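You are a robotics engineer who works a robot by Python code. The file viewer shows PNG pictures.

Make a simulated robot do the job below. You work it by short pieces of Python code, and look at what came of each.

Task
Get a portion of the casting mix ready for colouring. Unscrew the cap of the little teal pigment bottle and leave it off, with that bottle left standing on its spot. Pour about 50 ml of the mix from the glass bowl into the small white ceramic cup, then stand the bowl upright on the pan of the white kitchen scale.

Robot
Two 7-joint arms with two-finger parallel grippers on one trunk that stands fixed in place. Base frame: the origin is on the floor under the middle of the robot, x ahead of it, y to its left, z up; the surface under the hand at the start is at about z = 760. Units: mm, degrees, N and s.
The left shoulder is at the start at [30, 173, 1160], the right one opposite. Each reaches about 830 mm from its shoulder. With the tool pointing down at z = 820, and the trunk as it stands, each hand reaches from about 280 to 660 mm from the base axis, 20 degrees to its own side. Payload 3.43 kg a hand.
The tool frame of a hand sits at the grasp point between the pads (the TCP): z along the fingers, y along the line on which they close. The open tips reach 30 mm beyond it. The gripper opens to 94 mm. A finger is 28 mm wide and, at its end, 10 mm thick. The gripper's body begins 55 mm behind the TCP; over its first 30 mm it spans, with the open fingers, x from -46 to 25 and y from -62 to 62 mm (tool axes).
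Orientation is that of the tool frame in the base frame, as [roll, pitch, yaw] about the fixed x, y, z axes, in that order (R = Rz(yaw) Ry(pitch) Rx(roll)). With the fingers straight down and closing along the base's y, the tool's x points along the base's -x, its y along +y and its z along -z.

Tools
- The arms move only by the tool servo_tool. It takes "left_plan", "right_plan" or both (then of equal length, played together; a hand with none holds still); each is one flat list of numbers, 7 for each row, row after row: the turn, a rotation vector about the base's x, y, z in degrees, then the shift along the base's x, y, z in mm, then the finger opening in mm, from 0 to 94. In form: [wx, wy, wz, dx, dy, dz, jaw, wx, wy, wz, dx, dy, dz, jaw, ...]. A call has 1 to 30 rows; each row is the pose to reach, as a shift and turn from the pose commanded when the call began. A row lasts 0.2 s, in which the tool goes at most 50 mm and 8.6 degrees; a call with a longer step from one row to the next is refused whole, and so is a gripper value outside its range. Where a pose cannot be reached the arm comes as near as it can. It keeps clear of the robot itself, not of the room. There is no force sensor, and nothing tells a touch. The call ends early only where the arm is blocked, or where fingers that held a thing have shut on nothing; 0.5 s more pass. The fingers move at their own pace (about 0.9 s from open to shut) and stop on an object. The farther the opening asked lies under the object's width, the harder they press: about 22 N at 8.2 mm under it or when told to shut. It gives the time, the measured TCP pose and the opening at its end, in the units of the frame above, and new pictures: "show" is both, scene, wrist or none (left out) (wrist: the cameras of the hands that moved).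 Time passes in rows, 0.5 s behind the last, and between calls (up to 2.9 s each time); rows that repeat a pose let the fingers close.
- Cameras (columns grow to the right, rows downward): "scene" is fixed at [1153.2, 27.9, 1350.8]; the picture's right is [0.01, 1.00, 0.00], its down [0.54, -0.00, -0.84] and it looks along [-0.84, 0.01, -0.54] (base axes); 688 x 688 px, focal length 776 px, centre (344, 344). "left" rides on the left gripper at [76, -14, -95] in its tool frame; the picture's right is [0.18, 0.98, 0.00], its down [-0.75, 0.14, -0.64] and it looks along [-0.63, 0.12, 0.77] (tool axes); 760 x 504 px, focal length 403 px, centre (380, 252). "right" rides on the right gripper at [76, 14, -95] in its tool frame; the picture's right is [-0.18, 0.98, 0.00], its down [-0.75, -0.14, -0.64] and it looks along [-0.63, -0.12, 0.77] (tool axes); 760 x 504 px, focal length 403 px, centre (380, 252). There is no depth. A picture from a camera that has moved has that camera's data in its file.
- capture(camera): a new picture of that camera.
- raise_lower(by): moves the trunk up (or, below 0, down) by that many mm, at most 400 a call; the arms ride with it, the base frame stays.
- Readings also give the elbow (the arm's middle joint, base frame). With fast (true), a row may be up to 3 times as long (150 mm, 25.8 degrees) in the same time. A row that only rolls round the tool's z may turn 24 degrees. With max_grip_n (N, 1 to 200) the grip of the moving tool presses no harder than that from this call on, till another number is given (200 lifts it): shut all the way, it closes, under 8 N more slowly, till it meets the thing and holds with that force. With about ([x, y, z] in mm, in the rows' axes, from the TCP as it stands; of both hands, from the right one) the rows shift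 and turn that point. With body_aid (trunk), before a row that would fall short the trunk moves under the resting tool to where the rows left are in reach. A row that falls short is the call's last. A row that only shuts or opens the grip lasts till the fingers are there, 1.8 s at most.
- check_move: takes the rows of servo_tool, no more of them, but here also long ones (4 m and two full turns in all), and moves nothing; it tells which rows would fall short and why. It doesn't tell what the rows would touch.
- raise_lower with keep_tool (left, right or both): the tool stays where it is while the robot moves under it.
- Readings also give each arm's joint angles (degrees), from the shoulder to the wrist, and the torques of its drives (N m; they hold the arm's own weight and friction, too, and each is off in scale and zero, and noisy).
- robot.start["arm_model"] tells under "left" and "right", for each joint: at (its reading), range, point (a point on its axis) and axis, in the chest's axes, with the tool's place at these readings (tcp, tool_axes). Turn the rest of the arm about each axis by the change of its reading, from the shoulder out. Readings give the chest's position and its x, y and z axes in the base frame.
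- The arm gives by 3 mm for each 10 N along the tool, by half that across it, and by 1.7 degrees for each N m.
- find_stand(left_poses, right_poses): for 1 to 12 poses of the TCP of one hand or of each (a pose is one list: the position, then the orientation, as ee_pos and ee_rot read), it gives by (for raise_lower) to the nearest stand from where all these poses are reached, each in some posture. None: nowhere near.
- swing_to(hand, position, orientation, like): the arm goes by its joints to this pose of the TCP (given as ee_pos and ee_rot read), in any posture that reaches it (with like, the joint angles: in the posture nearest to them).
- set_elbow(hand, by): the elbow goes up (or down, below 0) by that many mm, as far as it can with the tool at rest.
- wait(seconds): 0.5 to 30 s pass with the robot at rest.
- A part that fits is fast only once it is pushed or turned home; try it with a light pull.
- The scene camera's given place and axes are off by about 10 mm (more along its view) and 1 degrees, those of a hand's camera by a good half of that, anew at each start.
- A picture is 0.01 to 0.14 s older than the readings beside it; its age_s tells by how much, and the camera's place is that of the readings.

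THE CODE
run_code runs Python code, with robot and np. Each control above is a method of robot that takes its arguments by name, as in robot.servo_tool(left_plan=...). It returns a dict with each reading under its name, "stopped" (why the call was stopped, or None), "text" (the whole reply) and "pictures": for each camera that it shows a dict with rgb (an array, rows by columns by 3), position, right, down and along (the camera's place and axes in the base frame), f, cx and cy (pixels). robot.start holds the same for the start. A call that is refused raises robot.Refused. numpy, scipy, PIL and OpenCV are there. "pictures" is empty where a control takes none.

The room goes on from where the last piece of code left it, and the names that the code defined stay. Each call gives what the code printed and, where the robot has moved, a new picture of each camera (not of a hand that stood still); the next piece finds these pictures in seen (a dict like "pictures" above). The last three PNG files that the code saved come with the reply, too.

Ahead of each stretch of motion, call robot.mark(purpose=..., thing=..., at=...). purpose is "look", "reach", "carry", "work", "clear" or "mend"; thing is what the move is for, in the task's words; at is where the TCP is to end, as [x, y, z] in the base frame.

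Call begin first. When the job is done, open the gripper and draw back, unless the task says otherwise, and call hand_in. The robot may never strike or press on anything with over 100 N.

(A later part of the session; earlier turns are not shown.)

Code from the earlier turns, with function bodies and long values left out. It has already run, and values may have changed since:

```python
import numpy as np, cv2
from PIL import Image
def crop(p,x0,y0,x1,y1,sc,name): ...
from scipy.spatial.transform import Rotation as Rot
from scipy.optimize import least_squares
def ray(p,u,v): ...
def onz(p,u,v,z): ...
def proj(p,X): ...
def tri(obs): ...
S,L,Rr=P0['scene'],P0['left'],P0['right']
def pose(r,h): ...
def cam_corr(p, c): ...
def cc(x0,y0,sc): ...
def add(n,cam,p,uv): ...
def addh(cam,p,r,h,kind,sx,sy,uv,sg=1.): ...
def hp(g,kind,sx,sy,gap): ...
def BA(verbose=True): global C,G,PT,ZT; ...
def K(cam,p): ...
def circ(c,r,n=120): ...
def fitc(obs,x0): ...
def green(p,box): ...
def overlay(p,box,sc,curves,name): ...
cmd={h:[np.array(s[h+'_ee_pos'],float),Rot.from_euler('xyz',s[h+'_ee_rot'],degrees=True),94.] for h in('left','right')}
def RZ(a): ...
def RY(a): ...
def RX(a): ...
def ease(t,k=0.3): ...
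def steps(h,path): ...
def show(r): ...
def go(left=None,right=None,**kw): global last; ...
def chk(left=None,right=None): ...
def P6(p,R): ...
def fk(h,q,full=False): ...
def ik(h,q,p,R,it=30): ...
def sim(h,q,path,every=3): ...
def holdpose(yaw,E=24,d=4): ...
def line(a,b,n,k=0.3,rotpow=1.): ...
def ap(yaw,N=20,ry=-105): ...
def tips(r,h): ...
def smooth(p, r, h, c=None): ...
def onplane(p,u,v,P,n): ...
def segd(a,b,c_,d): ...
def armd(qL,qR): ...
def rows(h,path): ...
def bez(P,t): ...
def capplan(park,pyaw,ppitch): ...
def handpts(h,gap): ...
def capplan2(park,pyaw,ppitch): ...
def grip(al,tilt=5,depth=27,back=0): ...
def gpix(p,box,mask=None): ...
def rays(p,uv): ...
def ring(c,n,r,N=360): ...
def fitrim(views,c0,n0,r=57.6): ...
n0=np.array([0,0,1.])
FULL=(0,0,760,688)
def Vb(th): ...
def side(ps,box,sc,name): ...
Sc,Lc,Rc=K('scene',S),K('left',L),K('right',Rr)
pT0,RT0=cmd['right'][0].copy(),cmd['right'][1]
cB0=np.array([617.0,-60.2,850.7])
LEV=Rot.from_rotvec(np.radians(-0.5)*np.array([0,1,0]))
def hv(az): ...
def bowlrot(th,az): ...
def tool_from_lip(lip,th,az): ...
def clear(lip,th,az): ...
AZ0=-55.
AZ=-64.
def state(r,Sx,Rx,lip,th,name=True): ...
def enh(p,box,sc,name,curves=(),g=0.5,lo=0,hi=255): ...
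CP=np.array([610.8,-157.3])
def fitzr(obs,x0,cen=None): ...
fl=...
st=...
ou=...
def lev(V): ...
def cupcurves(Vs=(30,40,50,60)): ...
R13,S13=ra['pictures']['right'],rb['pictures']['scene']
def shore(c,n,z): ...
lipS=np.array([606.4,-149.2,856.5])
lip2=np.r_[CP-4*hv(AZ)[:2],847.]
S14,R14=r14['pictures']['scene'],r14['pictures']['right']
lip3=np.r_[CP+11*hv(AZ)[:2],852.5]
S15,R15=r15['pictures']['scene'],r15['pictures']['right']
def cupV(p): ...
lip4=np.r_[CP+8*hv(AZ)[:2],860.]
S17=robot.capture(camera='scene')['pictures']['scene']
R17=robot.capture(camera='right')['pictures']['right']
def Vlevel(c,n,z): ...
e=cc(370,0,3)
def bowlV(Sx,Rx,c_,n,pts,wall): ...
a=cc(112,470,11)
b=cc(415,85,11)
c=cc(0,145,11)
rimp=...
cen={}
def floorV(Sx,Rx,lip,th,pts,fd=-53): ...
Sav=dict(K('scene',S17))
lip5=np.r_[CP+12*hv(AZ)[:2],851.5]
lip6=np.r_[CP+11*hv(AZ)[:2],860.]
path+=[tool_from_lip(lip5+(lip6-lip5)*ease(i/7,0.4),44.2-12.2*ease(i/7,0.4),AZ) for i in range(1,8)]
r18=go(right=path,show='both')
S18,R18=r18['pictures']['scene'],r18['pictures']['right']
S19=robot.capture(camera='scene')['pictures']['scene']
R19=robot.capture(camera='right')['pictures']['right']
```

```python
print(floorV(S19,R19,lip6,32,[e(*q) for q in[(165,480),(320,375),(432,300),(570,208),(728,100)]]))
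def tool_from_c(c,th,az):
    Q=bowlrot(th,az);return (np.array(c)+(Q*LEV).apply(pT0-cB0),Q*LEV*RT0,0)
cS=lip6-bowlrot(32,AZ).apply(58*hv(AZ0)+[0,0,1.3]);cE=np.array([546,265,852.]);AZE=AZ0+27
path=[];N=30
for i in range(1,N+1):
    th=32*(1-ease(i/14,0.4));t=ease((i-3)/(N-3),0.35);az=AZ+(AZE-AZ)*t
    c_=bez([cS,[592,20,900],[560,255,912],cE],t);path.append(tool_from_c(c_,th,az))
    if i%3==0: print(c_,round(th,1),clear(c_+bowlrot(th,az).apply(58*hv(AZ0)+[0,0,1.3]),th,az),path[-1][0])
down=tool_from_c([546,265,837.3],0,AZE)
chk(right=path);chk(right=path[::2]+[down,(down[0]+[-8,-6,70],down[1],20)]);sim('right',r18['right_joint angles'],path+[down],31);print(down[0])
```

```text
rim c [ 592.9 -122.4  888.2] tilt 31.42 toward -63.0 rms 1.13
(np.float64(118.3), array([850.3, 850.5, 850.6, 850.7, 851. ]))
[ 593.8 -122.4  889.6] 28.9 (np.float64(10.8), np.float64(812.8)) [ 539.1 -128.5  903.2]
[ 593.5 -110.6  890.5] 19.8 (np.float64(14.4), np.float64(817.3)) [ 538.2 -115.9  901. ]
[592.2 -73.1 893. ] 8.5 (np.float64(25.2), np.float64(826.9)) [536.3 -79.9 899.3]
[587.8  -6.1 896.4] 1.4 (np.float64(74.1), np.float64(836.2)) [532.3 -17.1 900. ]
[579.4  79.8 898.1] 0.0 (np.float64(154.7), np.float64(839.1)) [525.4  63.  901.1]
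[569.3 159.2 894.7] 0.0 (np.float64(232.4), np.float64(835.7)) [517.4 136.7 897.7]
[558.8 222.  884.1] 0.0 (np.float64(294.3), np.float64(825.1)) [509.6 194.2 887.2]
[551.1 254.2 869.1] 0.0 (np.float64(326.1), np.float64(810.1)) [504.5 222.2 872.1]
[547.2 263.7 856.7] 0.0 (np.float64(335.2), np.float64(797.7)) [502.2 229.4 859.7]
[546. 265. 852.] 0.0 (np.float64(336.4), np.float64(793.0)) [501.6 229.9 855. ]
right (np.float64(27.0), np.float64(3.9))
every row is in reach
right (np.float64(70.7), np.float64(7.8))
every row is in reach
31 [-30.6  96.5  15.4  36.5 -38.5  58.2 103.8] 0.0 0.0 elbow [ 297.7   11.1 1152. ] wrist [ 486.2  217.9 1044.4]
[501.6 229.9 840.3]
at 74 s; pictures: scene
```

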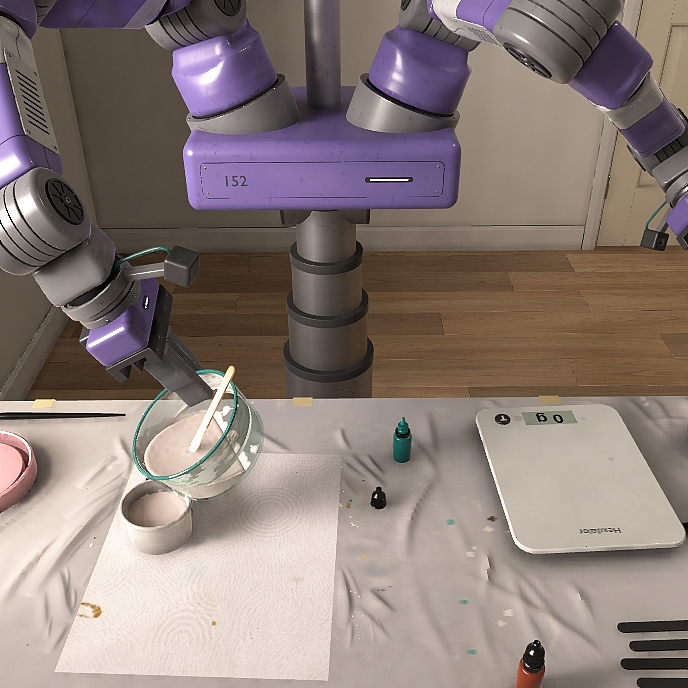

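```python
AZE=AZ0+20;path=[]
for i in range(1,N+1):
    th=32*(1-ease(i/14,0.4));t=ease((i-3)/(N-3),0.35)
    path.append(tool_from_c(bez([cS,[592,20,900],[560,255,912],cE],t),th,AZ+(AZE-AZ)*t))
down=tool_from_c([546,265,837.3],0,AZE)
t_=robot.check_move(right_plan=rows('right',path[1::2]+[down]))['text'];print(t_)
if 'every row' in t_:
    robot.mark(purpose='carry',thing='glass bowl, onto the pan of the kitchen scale',at=[float(x) for x in down[0]])
    r20=go(right=path)
```

```text
every row is in reach
t 80.1 stopped None chest [0.3, -0.3, 1161.1]
left [363.6, 500.6, 924.3] [-179.7, 62.1, -157.7] 40.2 q [2.8, 78.8, -74.8, 127.5, -20.8, -91.9, 49.8] tq [-3.27, -12.44, -5.23, 0.31, 0.72, -1.01, 0.13] cmd [365. 500. 925.]
right [497.6, 234.0, 854.8] [174.6, 0.3, 122.0] 5.7 q [-32.8, 94.6, 12.7, 37.8, -35.8, 58.6, 111.6] tq [-9.05, -15.8, 3.45, -8.76, -0.19, -0.4, 0.0] cmd [497.7 235.6 855. ]
at 80 s; pictures: scene, right
```

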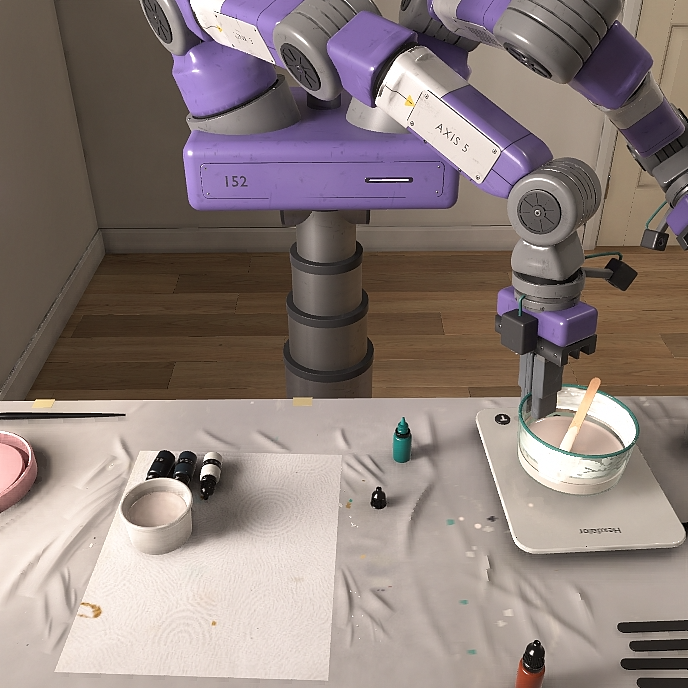

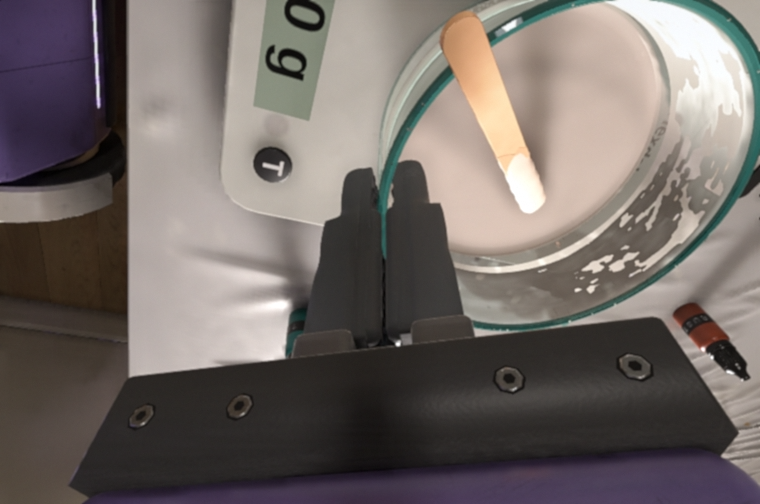

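```python
S20,R20=seen['scene'],seen['right'];ks,kr=K('scene',S20),K('right',R20)
fitrim([(ks,gpix(S20,(500,370,660,480)))],cE,n0);fitrim([(kr,gpix(R20,(370,0,760,340)))],cE,n0)
fitrim([(ks,gpix(S20,(500,370,660,480))),(kr,gpix(R20,(370,0,760,340)))],cE,n0)
print(tri([(kr,272.5,164.5),(ks,440+219/3.5,380+137/3.5)]))
crop(S20,100,430,350,590,4.5,'a.png')
```

```text
rim c [546.7 263.4 851.9] tilt 0.92 toward 113.4 rms 0.78
rim c [545.9 263.8 850.9] tilt 1.27 toward 104.9 rms 1.06
rim c [545.7 263.7 851.1] tilt 0.99 toward 102.1 rms 0.93
(array([457. , 211.1, 779.1]), [0.3, 0.3])
at 80 s; pictures: a.png
```

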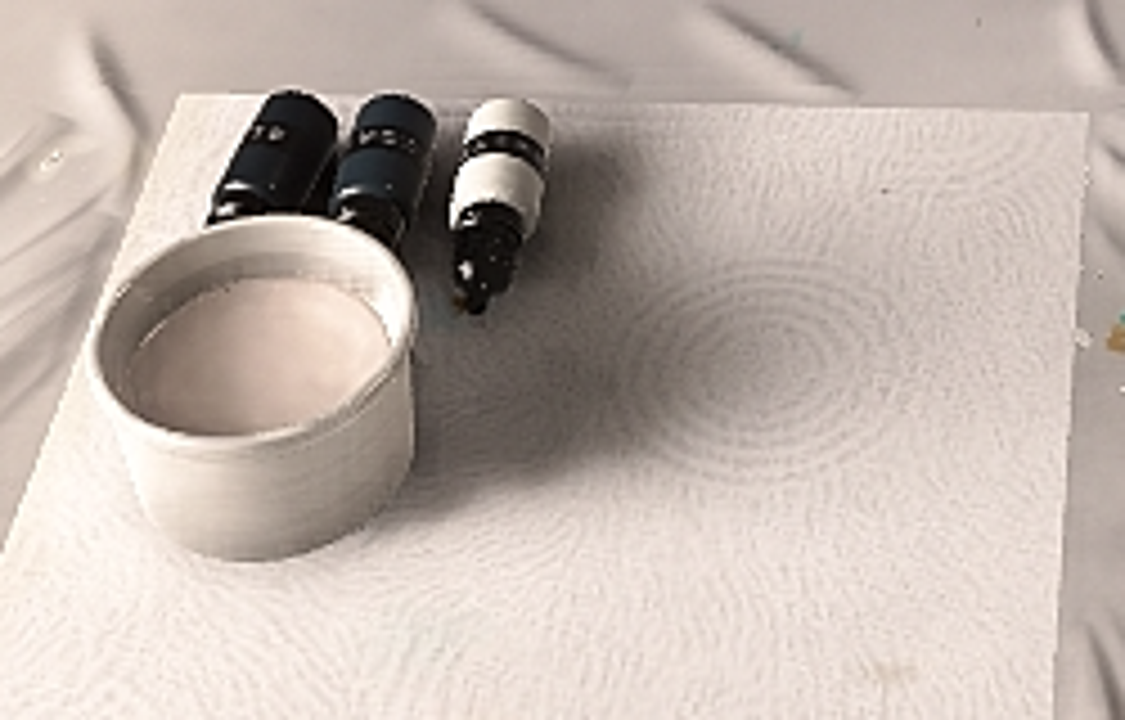

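```python
Qc=Rot.from_rotvec(np.radians(-0.9)*hv(198));cN=np.array([545.7,263.7,851.1])
pD=cN+Qc.apply(cmd['right'][0]-cN)+[0,0,-14.2];RD=Qc*cmd['right'][1]
r21=go(right=line(cmd['right'],(pD,RD,0),7,0.45))
```

```text
t 84.7 stopped None chest [0.2, -0.3, 1161.1]
left [363.5, 500.6, 924.3] [-179.6, 62.1, -157.7] 40.2 q [2.8, 78.8, -74.8, 127.5, -20.8, -91.9, 49.8] tq [-3.02, -12.56, -4.87, -0.03, 0.74, -1.04, 0.14] cmd [365. 500. 925.]
right [497.4, 235.7, 841.3] [174.3, -0.9, 121.9] 5.7 q [-32.0, 96.3, 13.1, 36.7, -35.4, 57.3, 110.6] tq [-9.39, -15.65, 3.51, -8.9, -0.15, -0.39, -0.05] cmd [497.7 235.5 840.6]
at 85 s; pictures: scene, right
```

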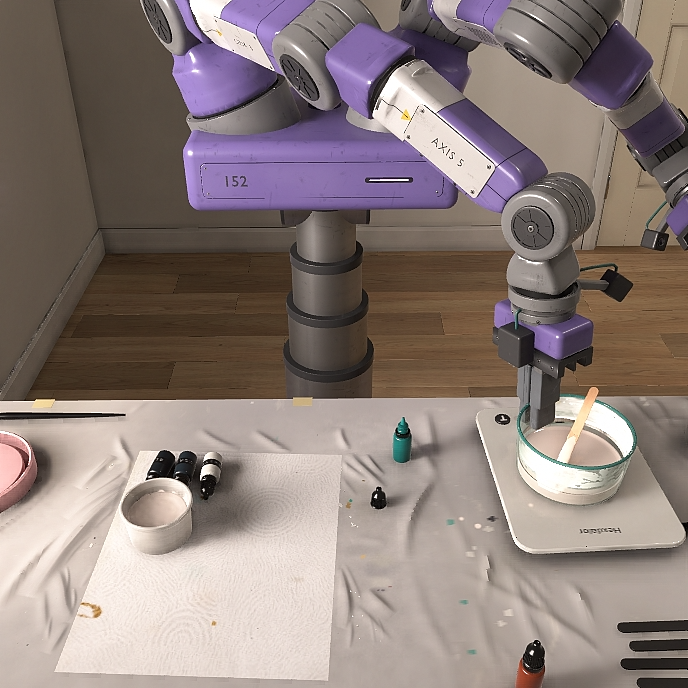

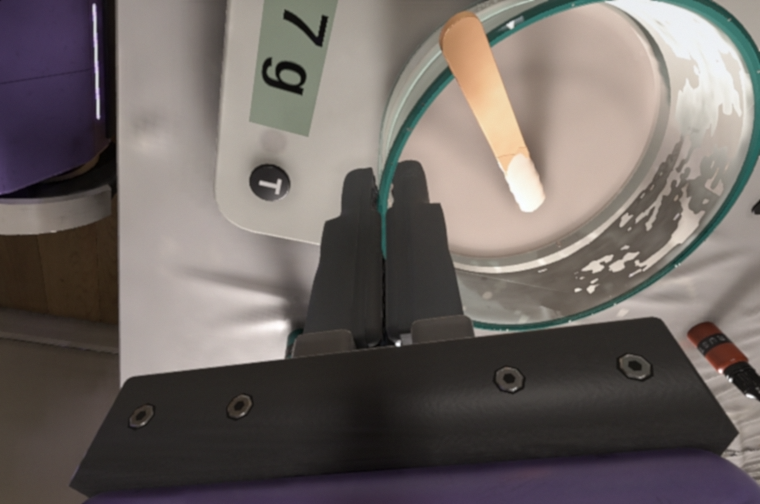

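```python
p1=pD-[0,0,1.3];zD=RD.as_matrix()[:,2];pE=np.array([440,110,965.])
path=[(p1,RD,0),(p1,RD,24)]
for i in range(1,17):
    u=ease(i/8,0.45);g=ease((i-6)/10,0.4)
    path.append((p1-58*u*zD+g*(pE-(p1-58*zD)),RD,24 if i<9 else 60))
t_=robot.check_move(right_plan=rows('right',path))['text'];print(t_,steps('right',path))
if 'every row' in t_:
    robot.mark(purpose='clear',thing='glass bowl on the scale',at=[float(x) for x in pE])
    r22=go(right=path)
```

```text
every row is in reach (np.float64(24.9), np.float64(0.0))
t 89.6 stopped None chest [-0.0, -0.5, 1161.1]
left [363.4, 500.4, 924.5] [-179.7, 62.1, -157.7] 40.2 q [2.8, 78.8, -74.8, 127.5, -20.8, -91.9, 49.8] tq [-3.19, -12.4, -5.4, 0.14, 0.79, -1.04, 0.14] cmd [365. 500. 925.]
right [441.1, 110.0, 965.6] [174.2, -1.0, 122.0] 59.8 q [-24.0, 56.5, 12.7, 93.1, -40.5, 43.8, 121.6] tq [-7.21, -10.94, 4.64, -6.17, -0.08, -0.02, -0.05] cmd [440. 110. 965.]
at 90 s; pictures: scene, right
```

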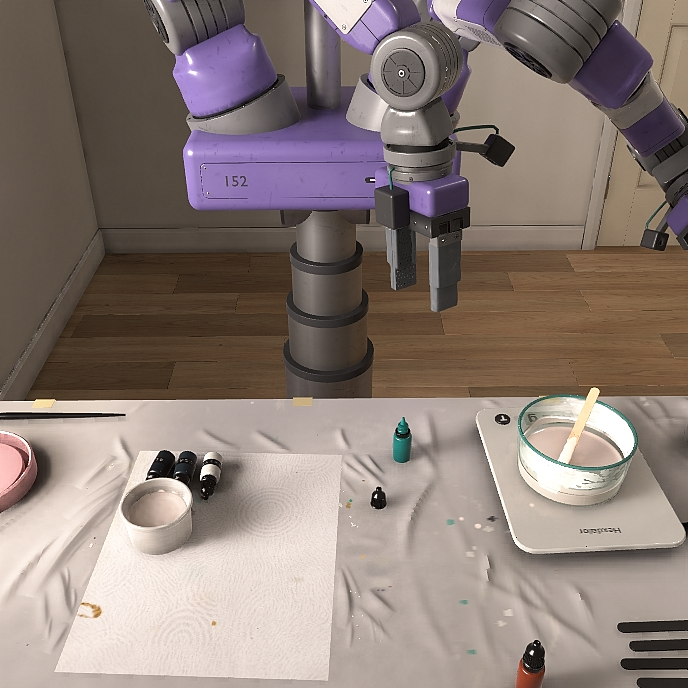

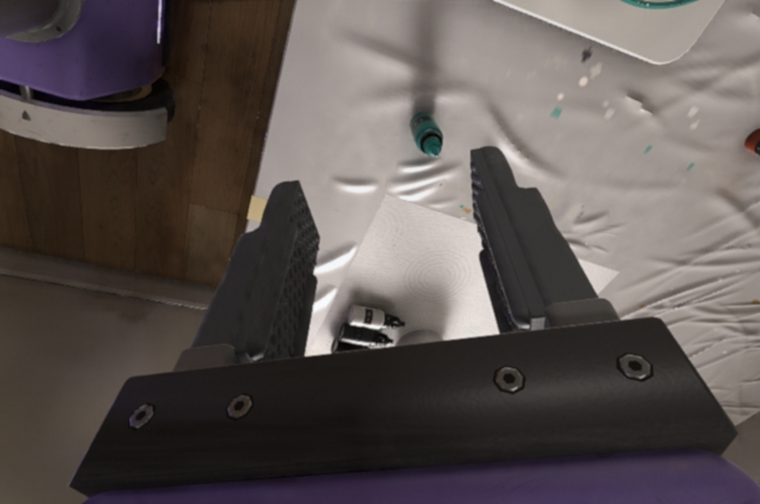

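```python
SE=robot.capture(camera='scene')['pictures']['scene'];ks=K('scene',SE)
fitrim([(ks,gpix(SE,(500,370,660,480)))],cE-[0,0,14],n0)
Image.fromarray(np.concatenate([np.asarray(x['rgb']).astype(np.uint8)[370:] for x in(S,SE)],0)).resize((1238,1145),Image.BICUBIC).save('b.png')
enh(ks,(112,470,202,560),11,'a.png',curves=cupcurves((40,50,60)),g=1.3,lo=60,hi=255)
crop(SE,350,370,688,570,3.5,'c.png')
```

```text
rim c [547.8 264.2 838.1] tilt 0.26 toward -75.5 rms 0.78
at 90 s; pictures: b.png, a.png, c.png
```

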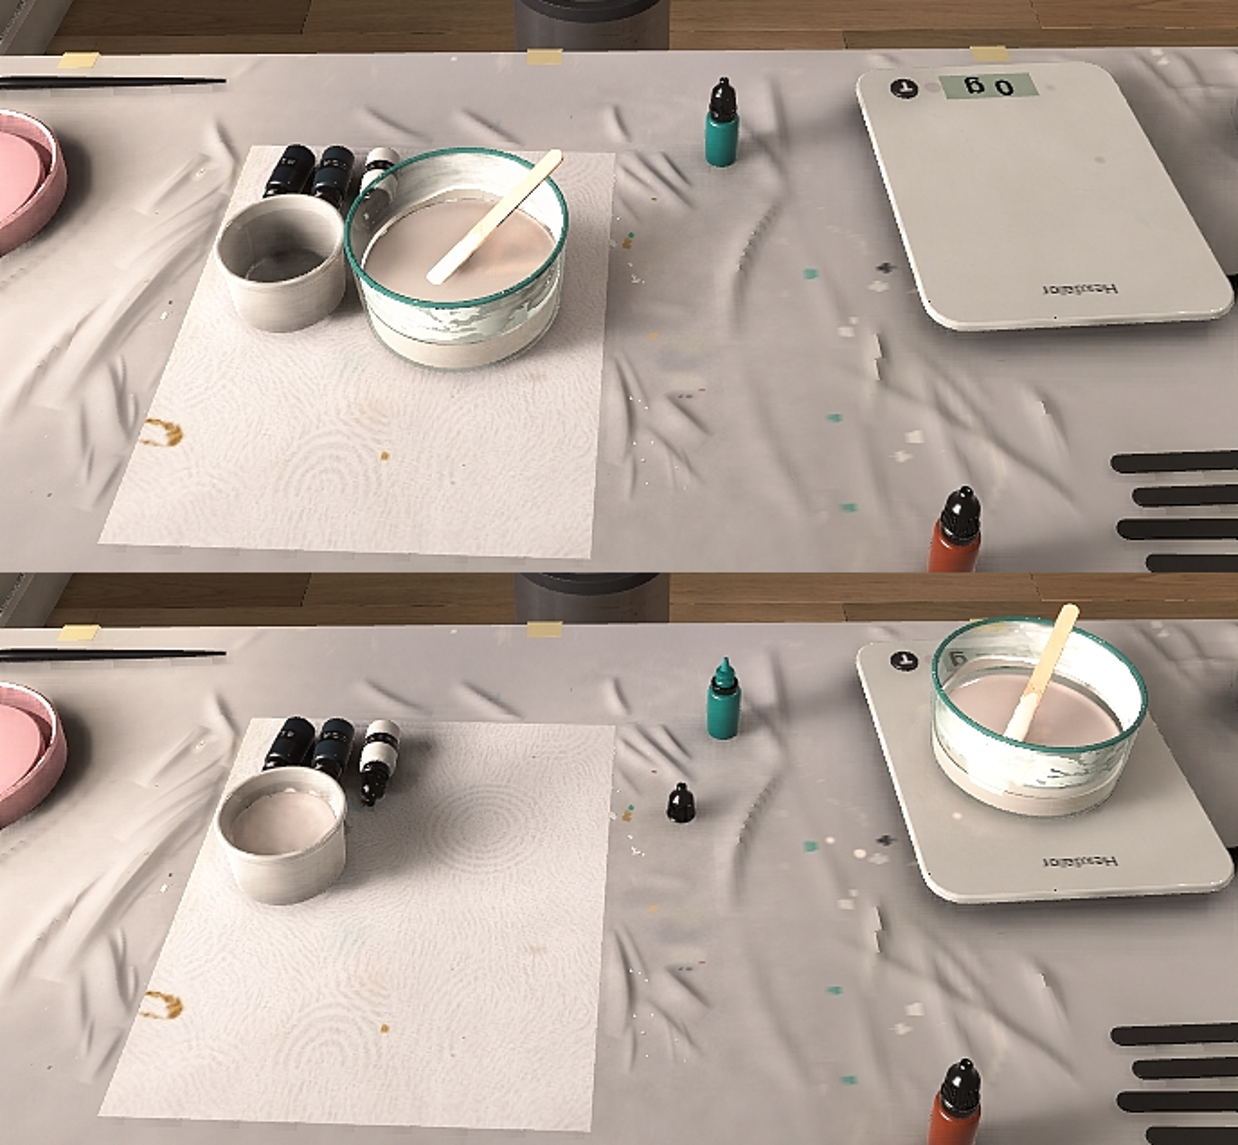

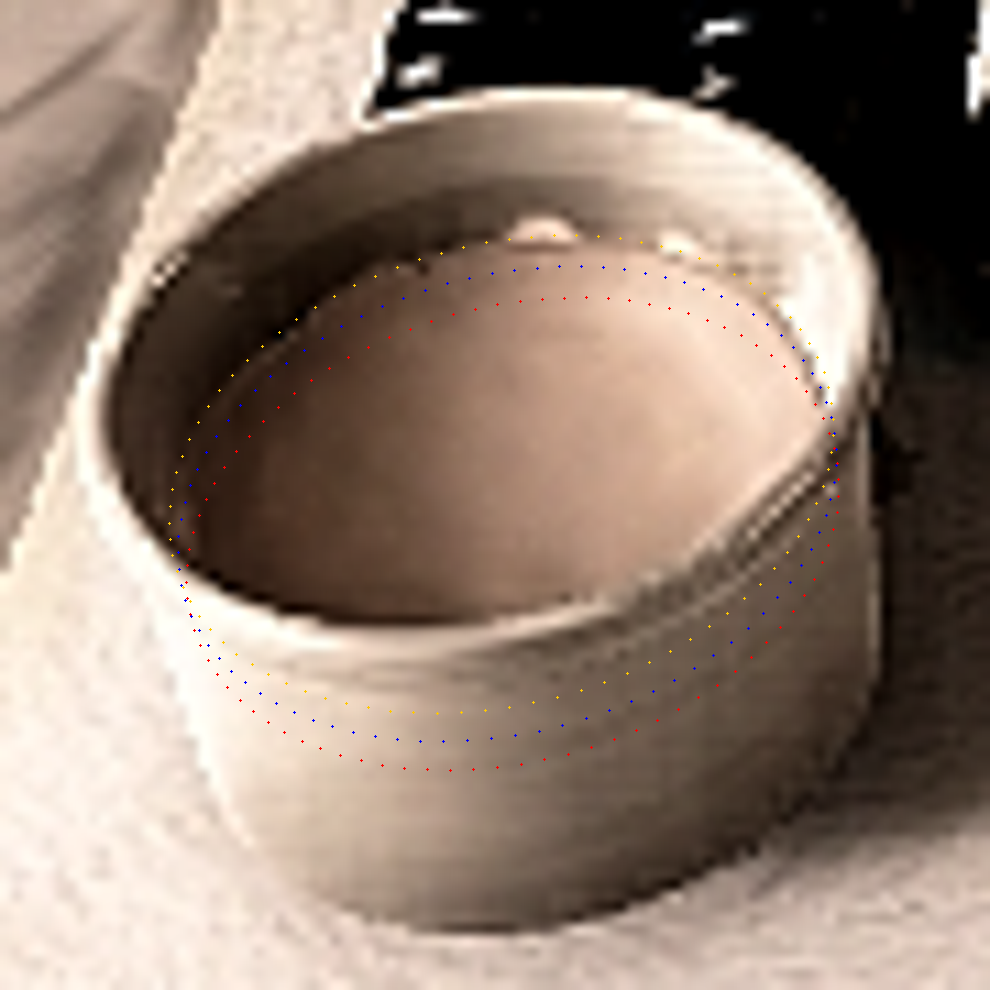

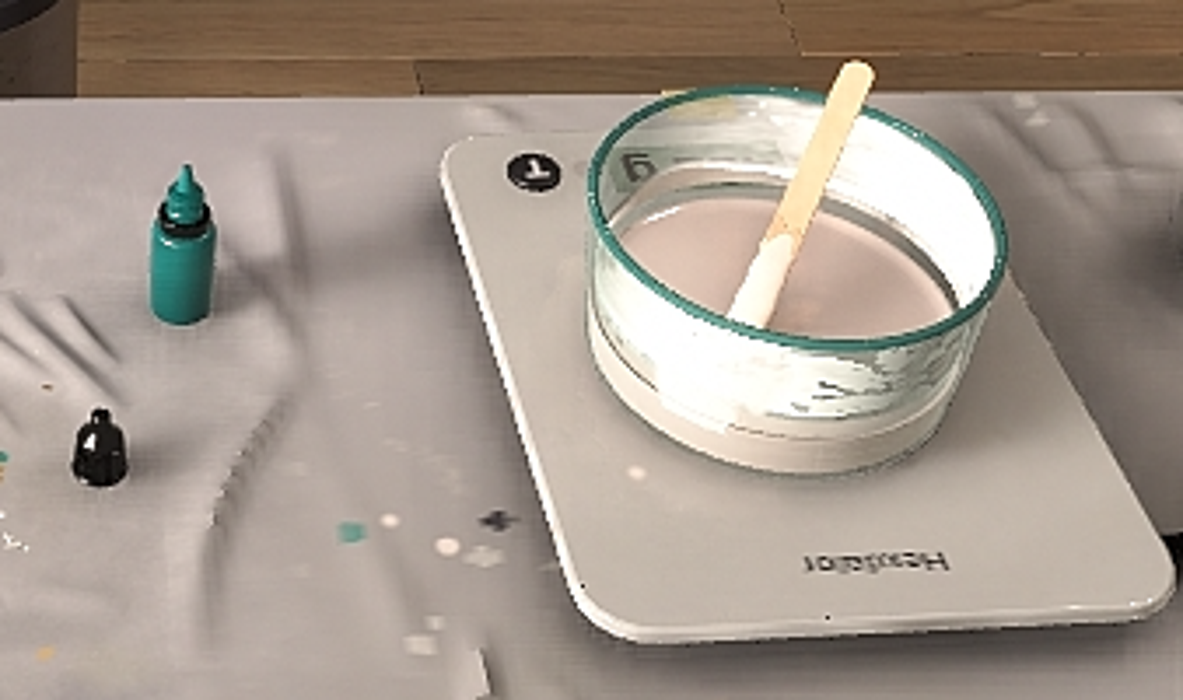

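Request:
hand_in()

```text
Handed in.
```

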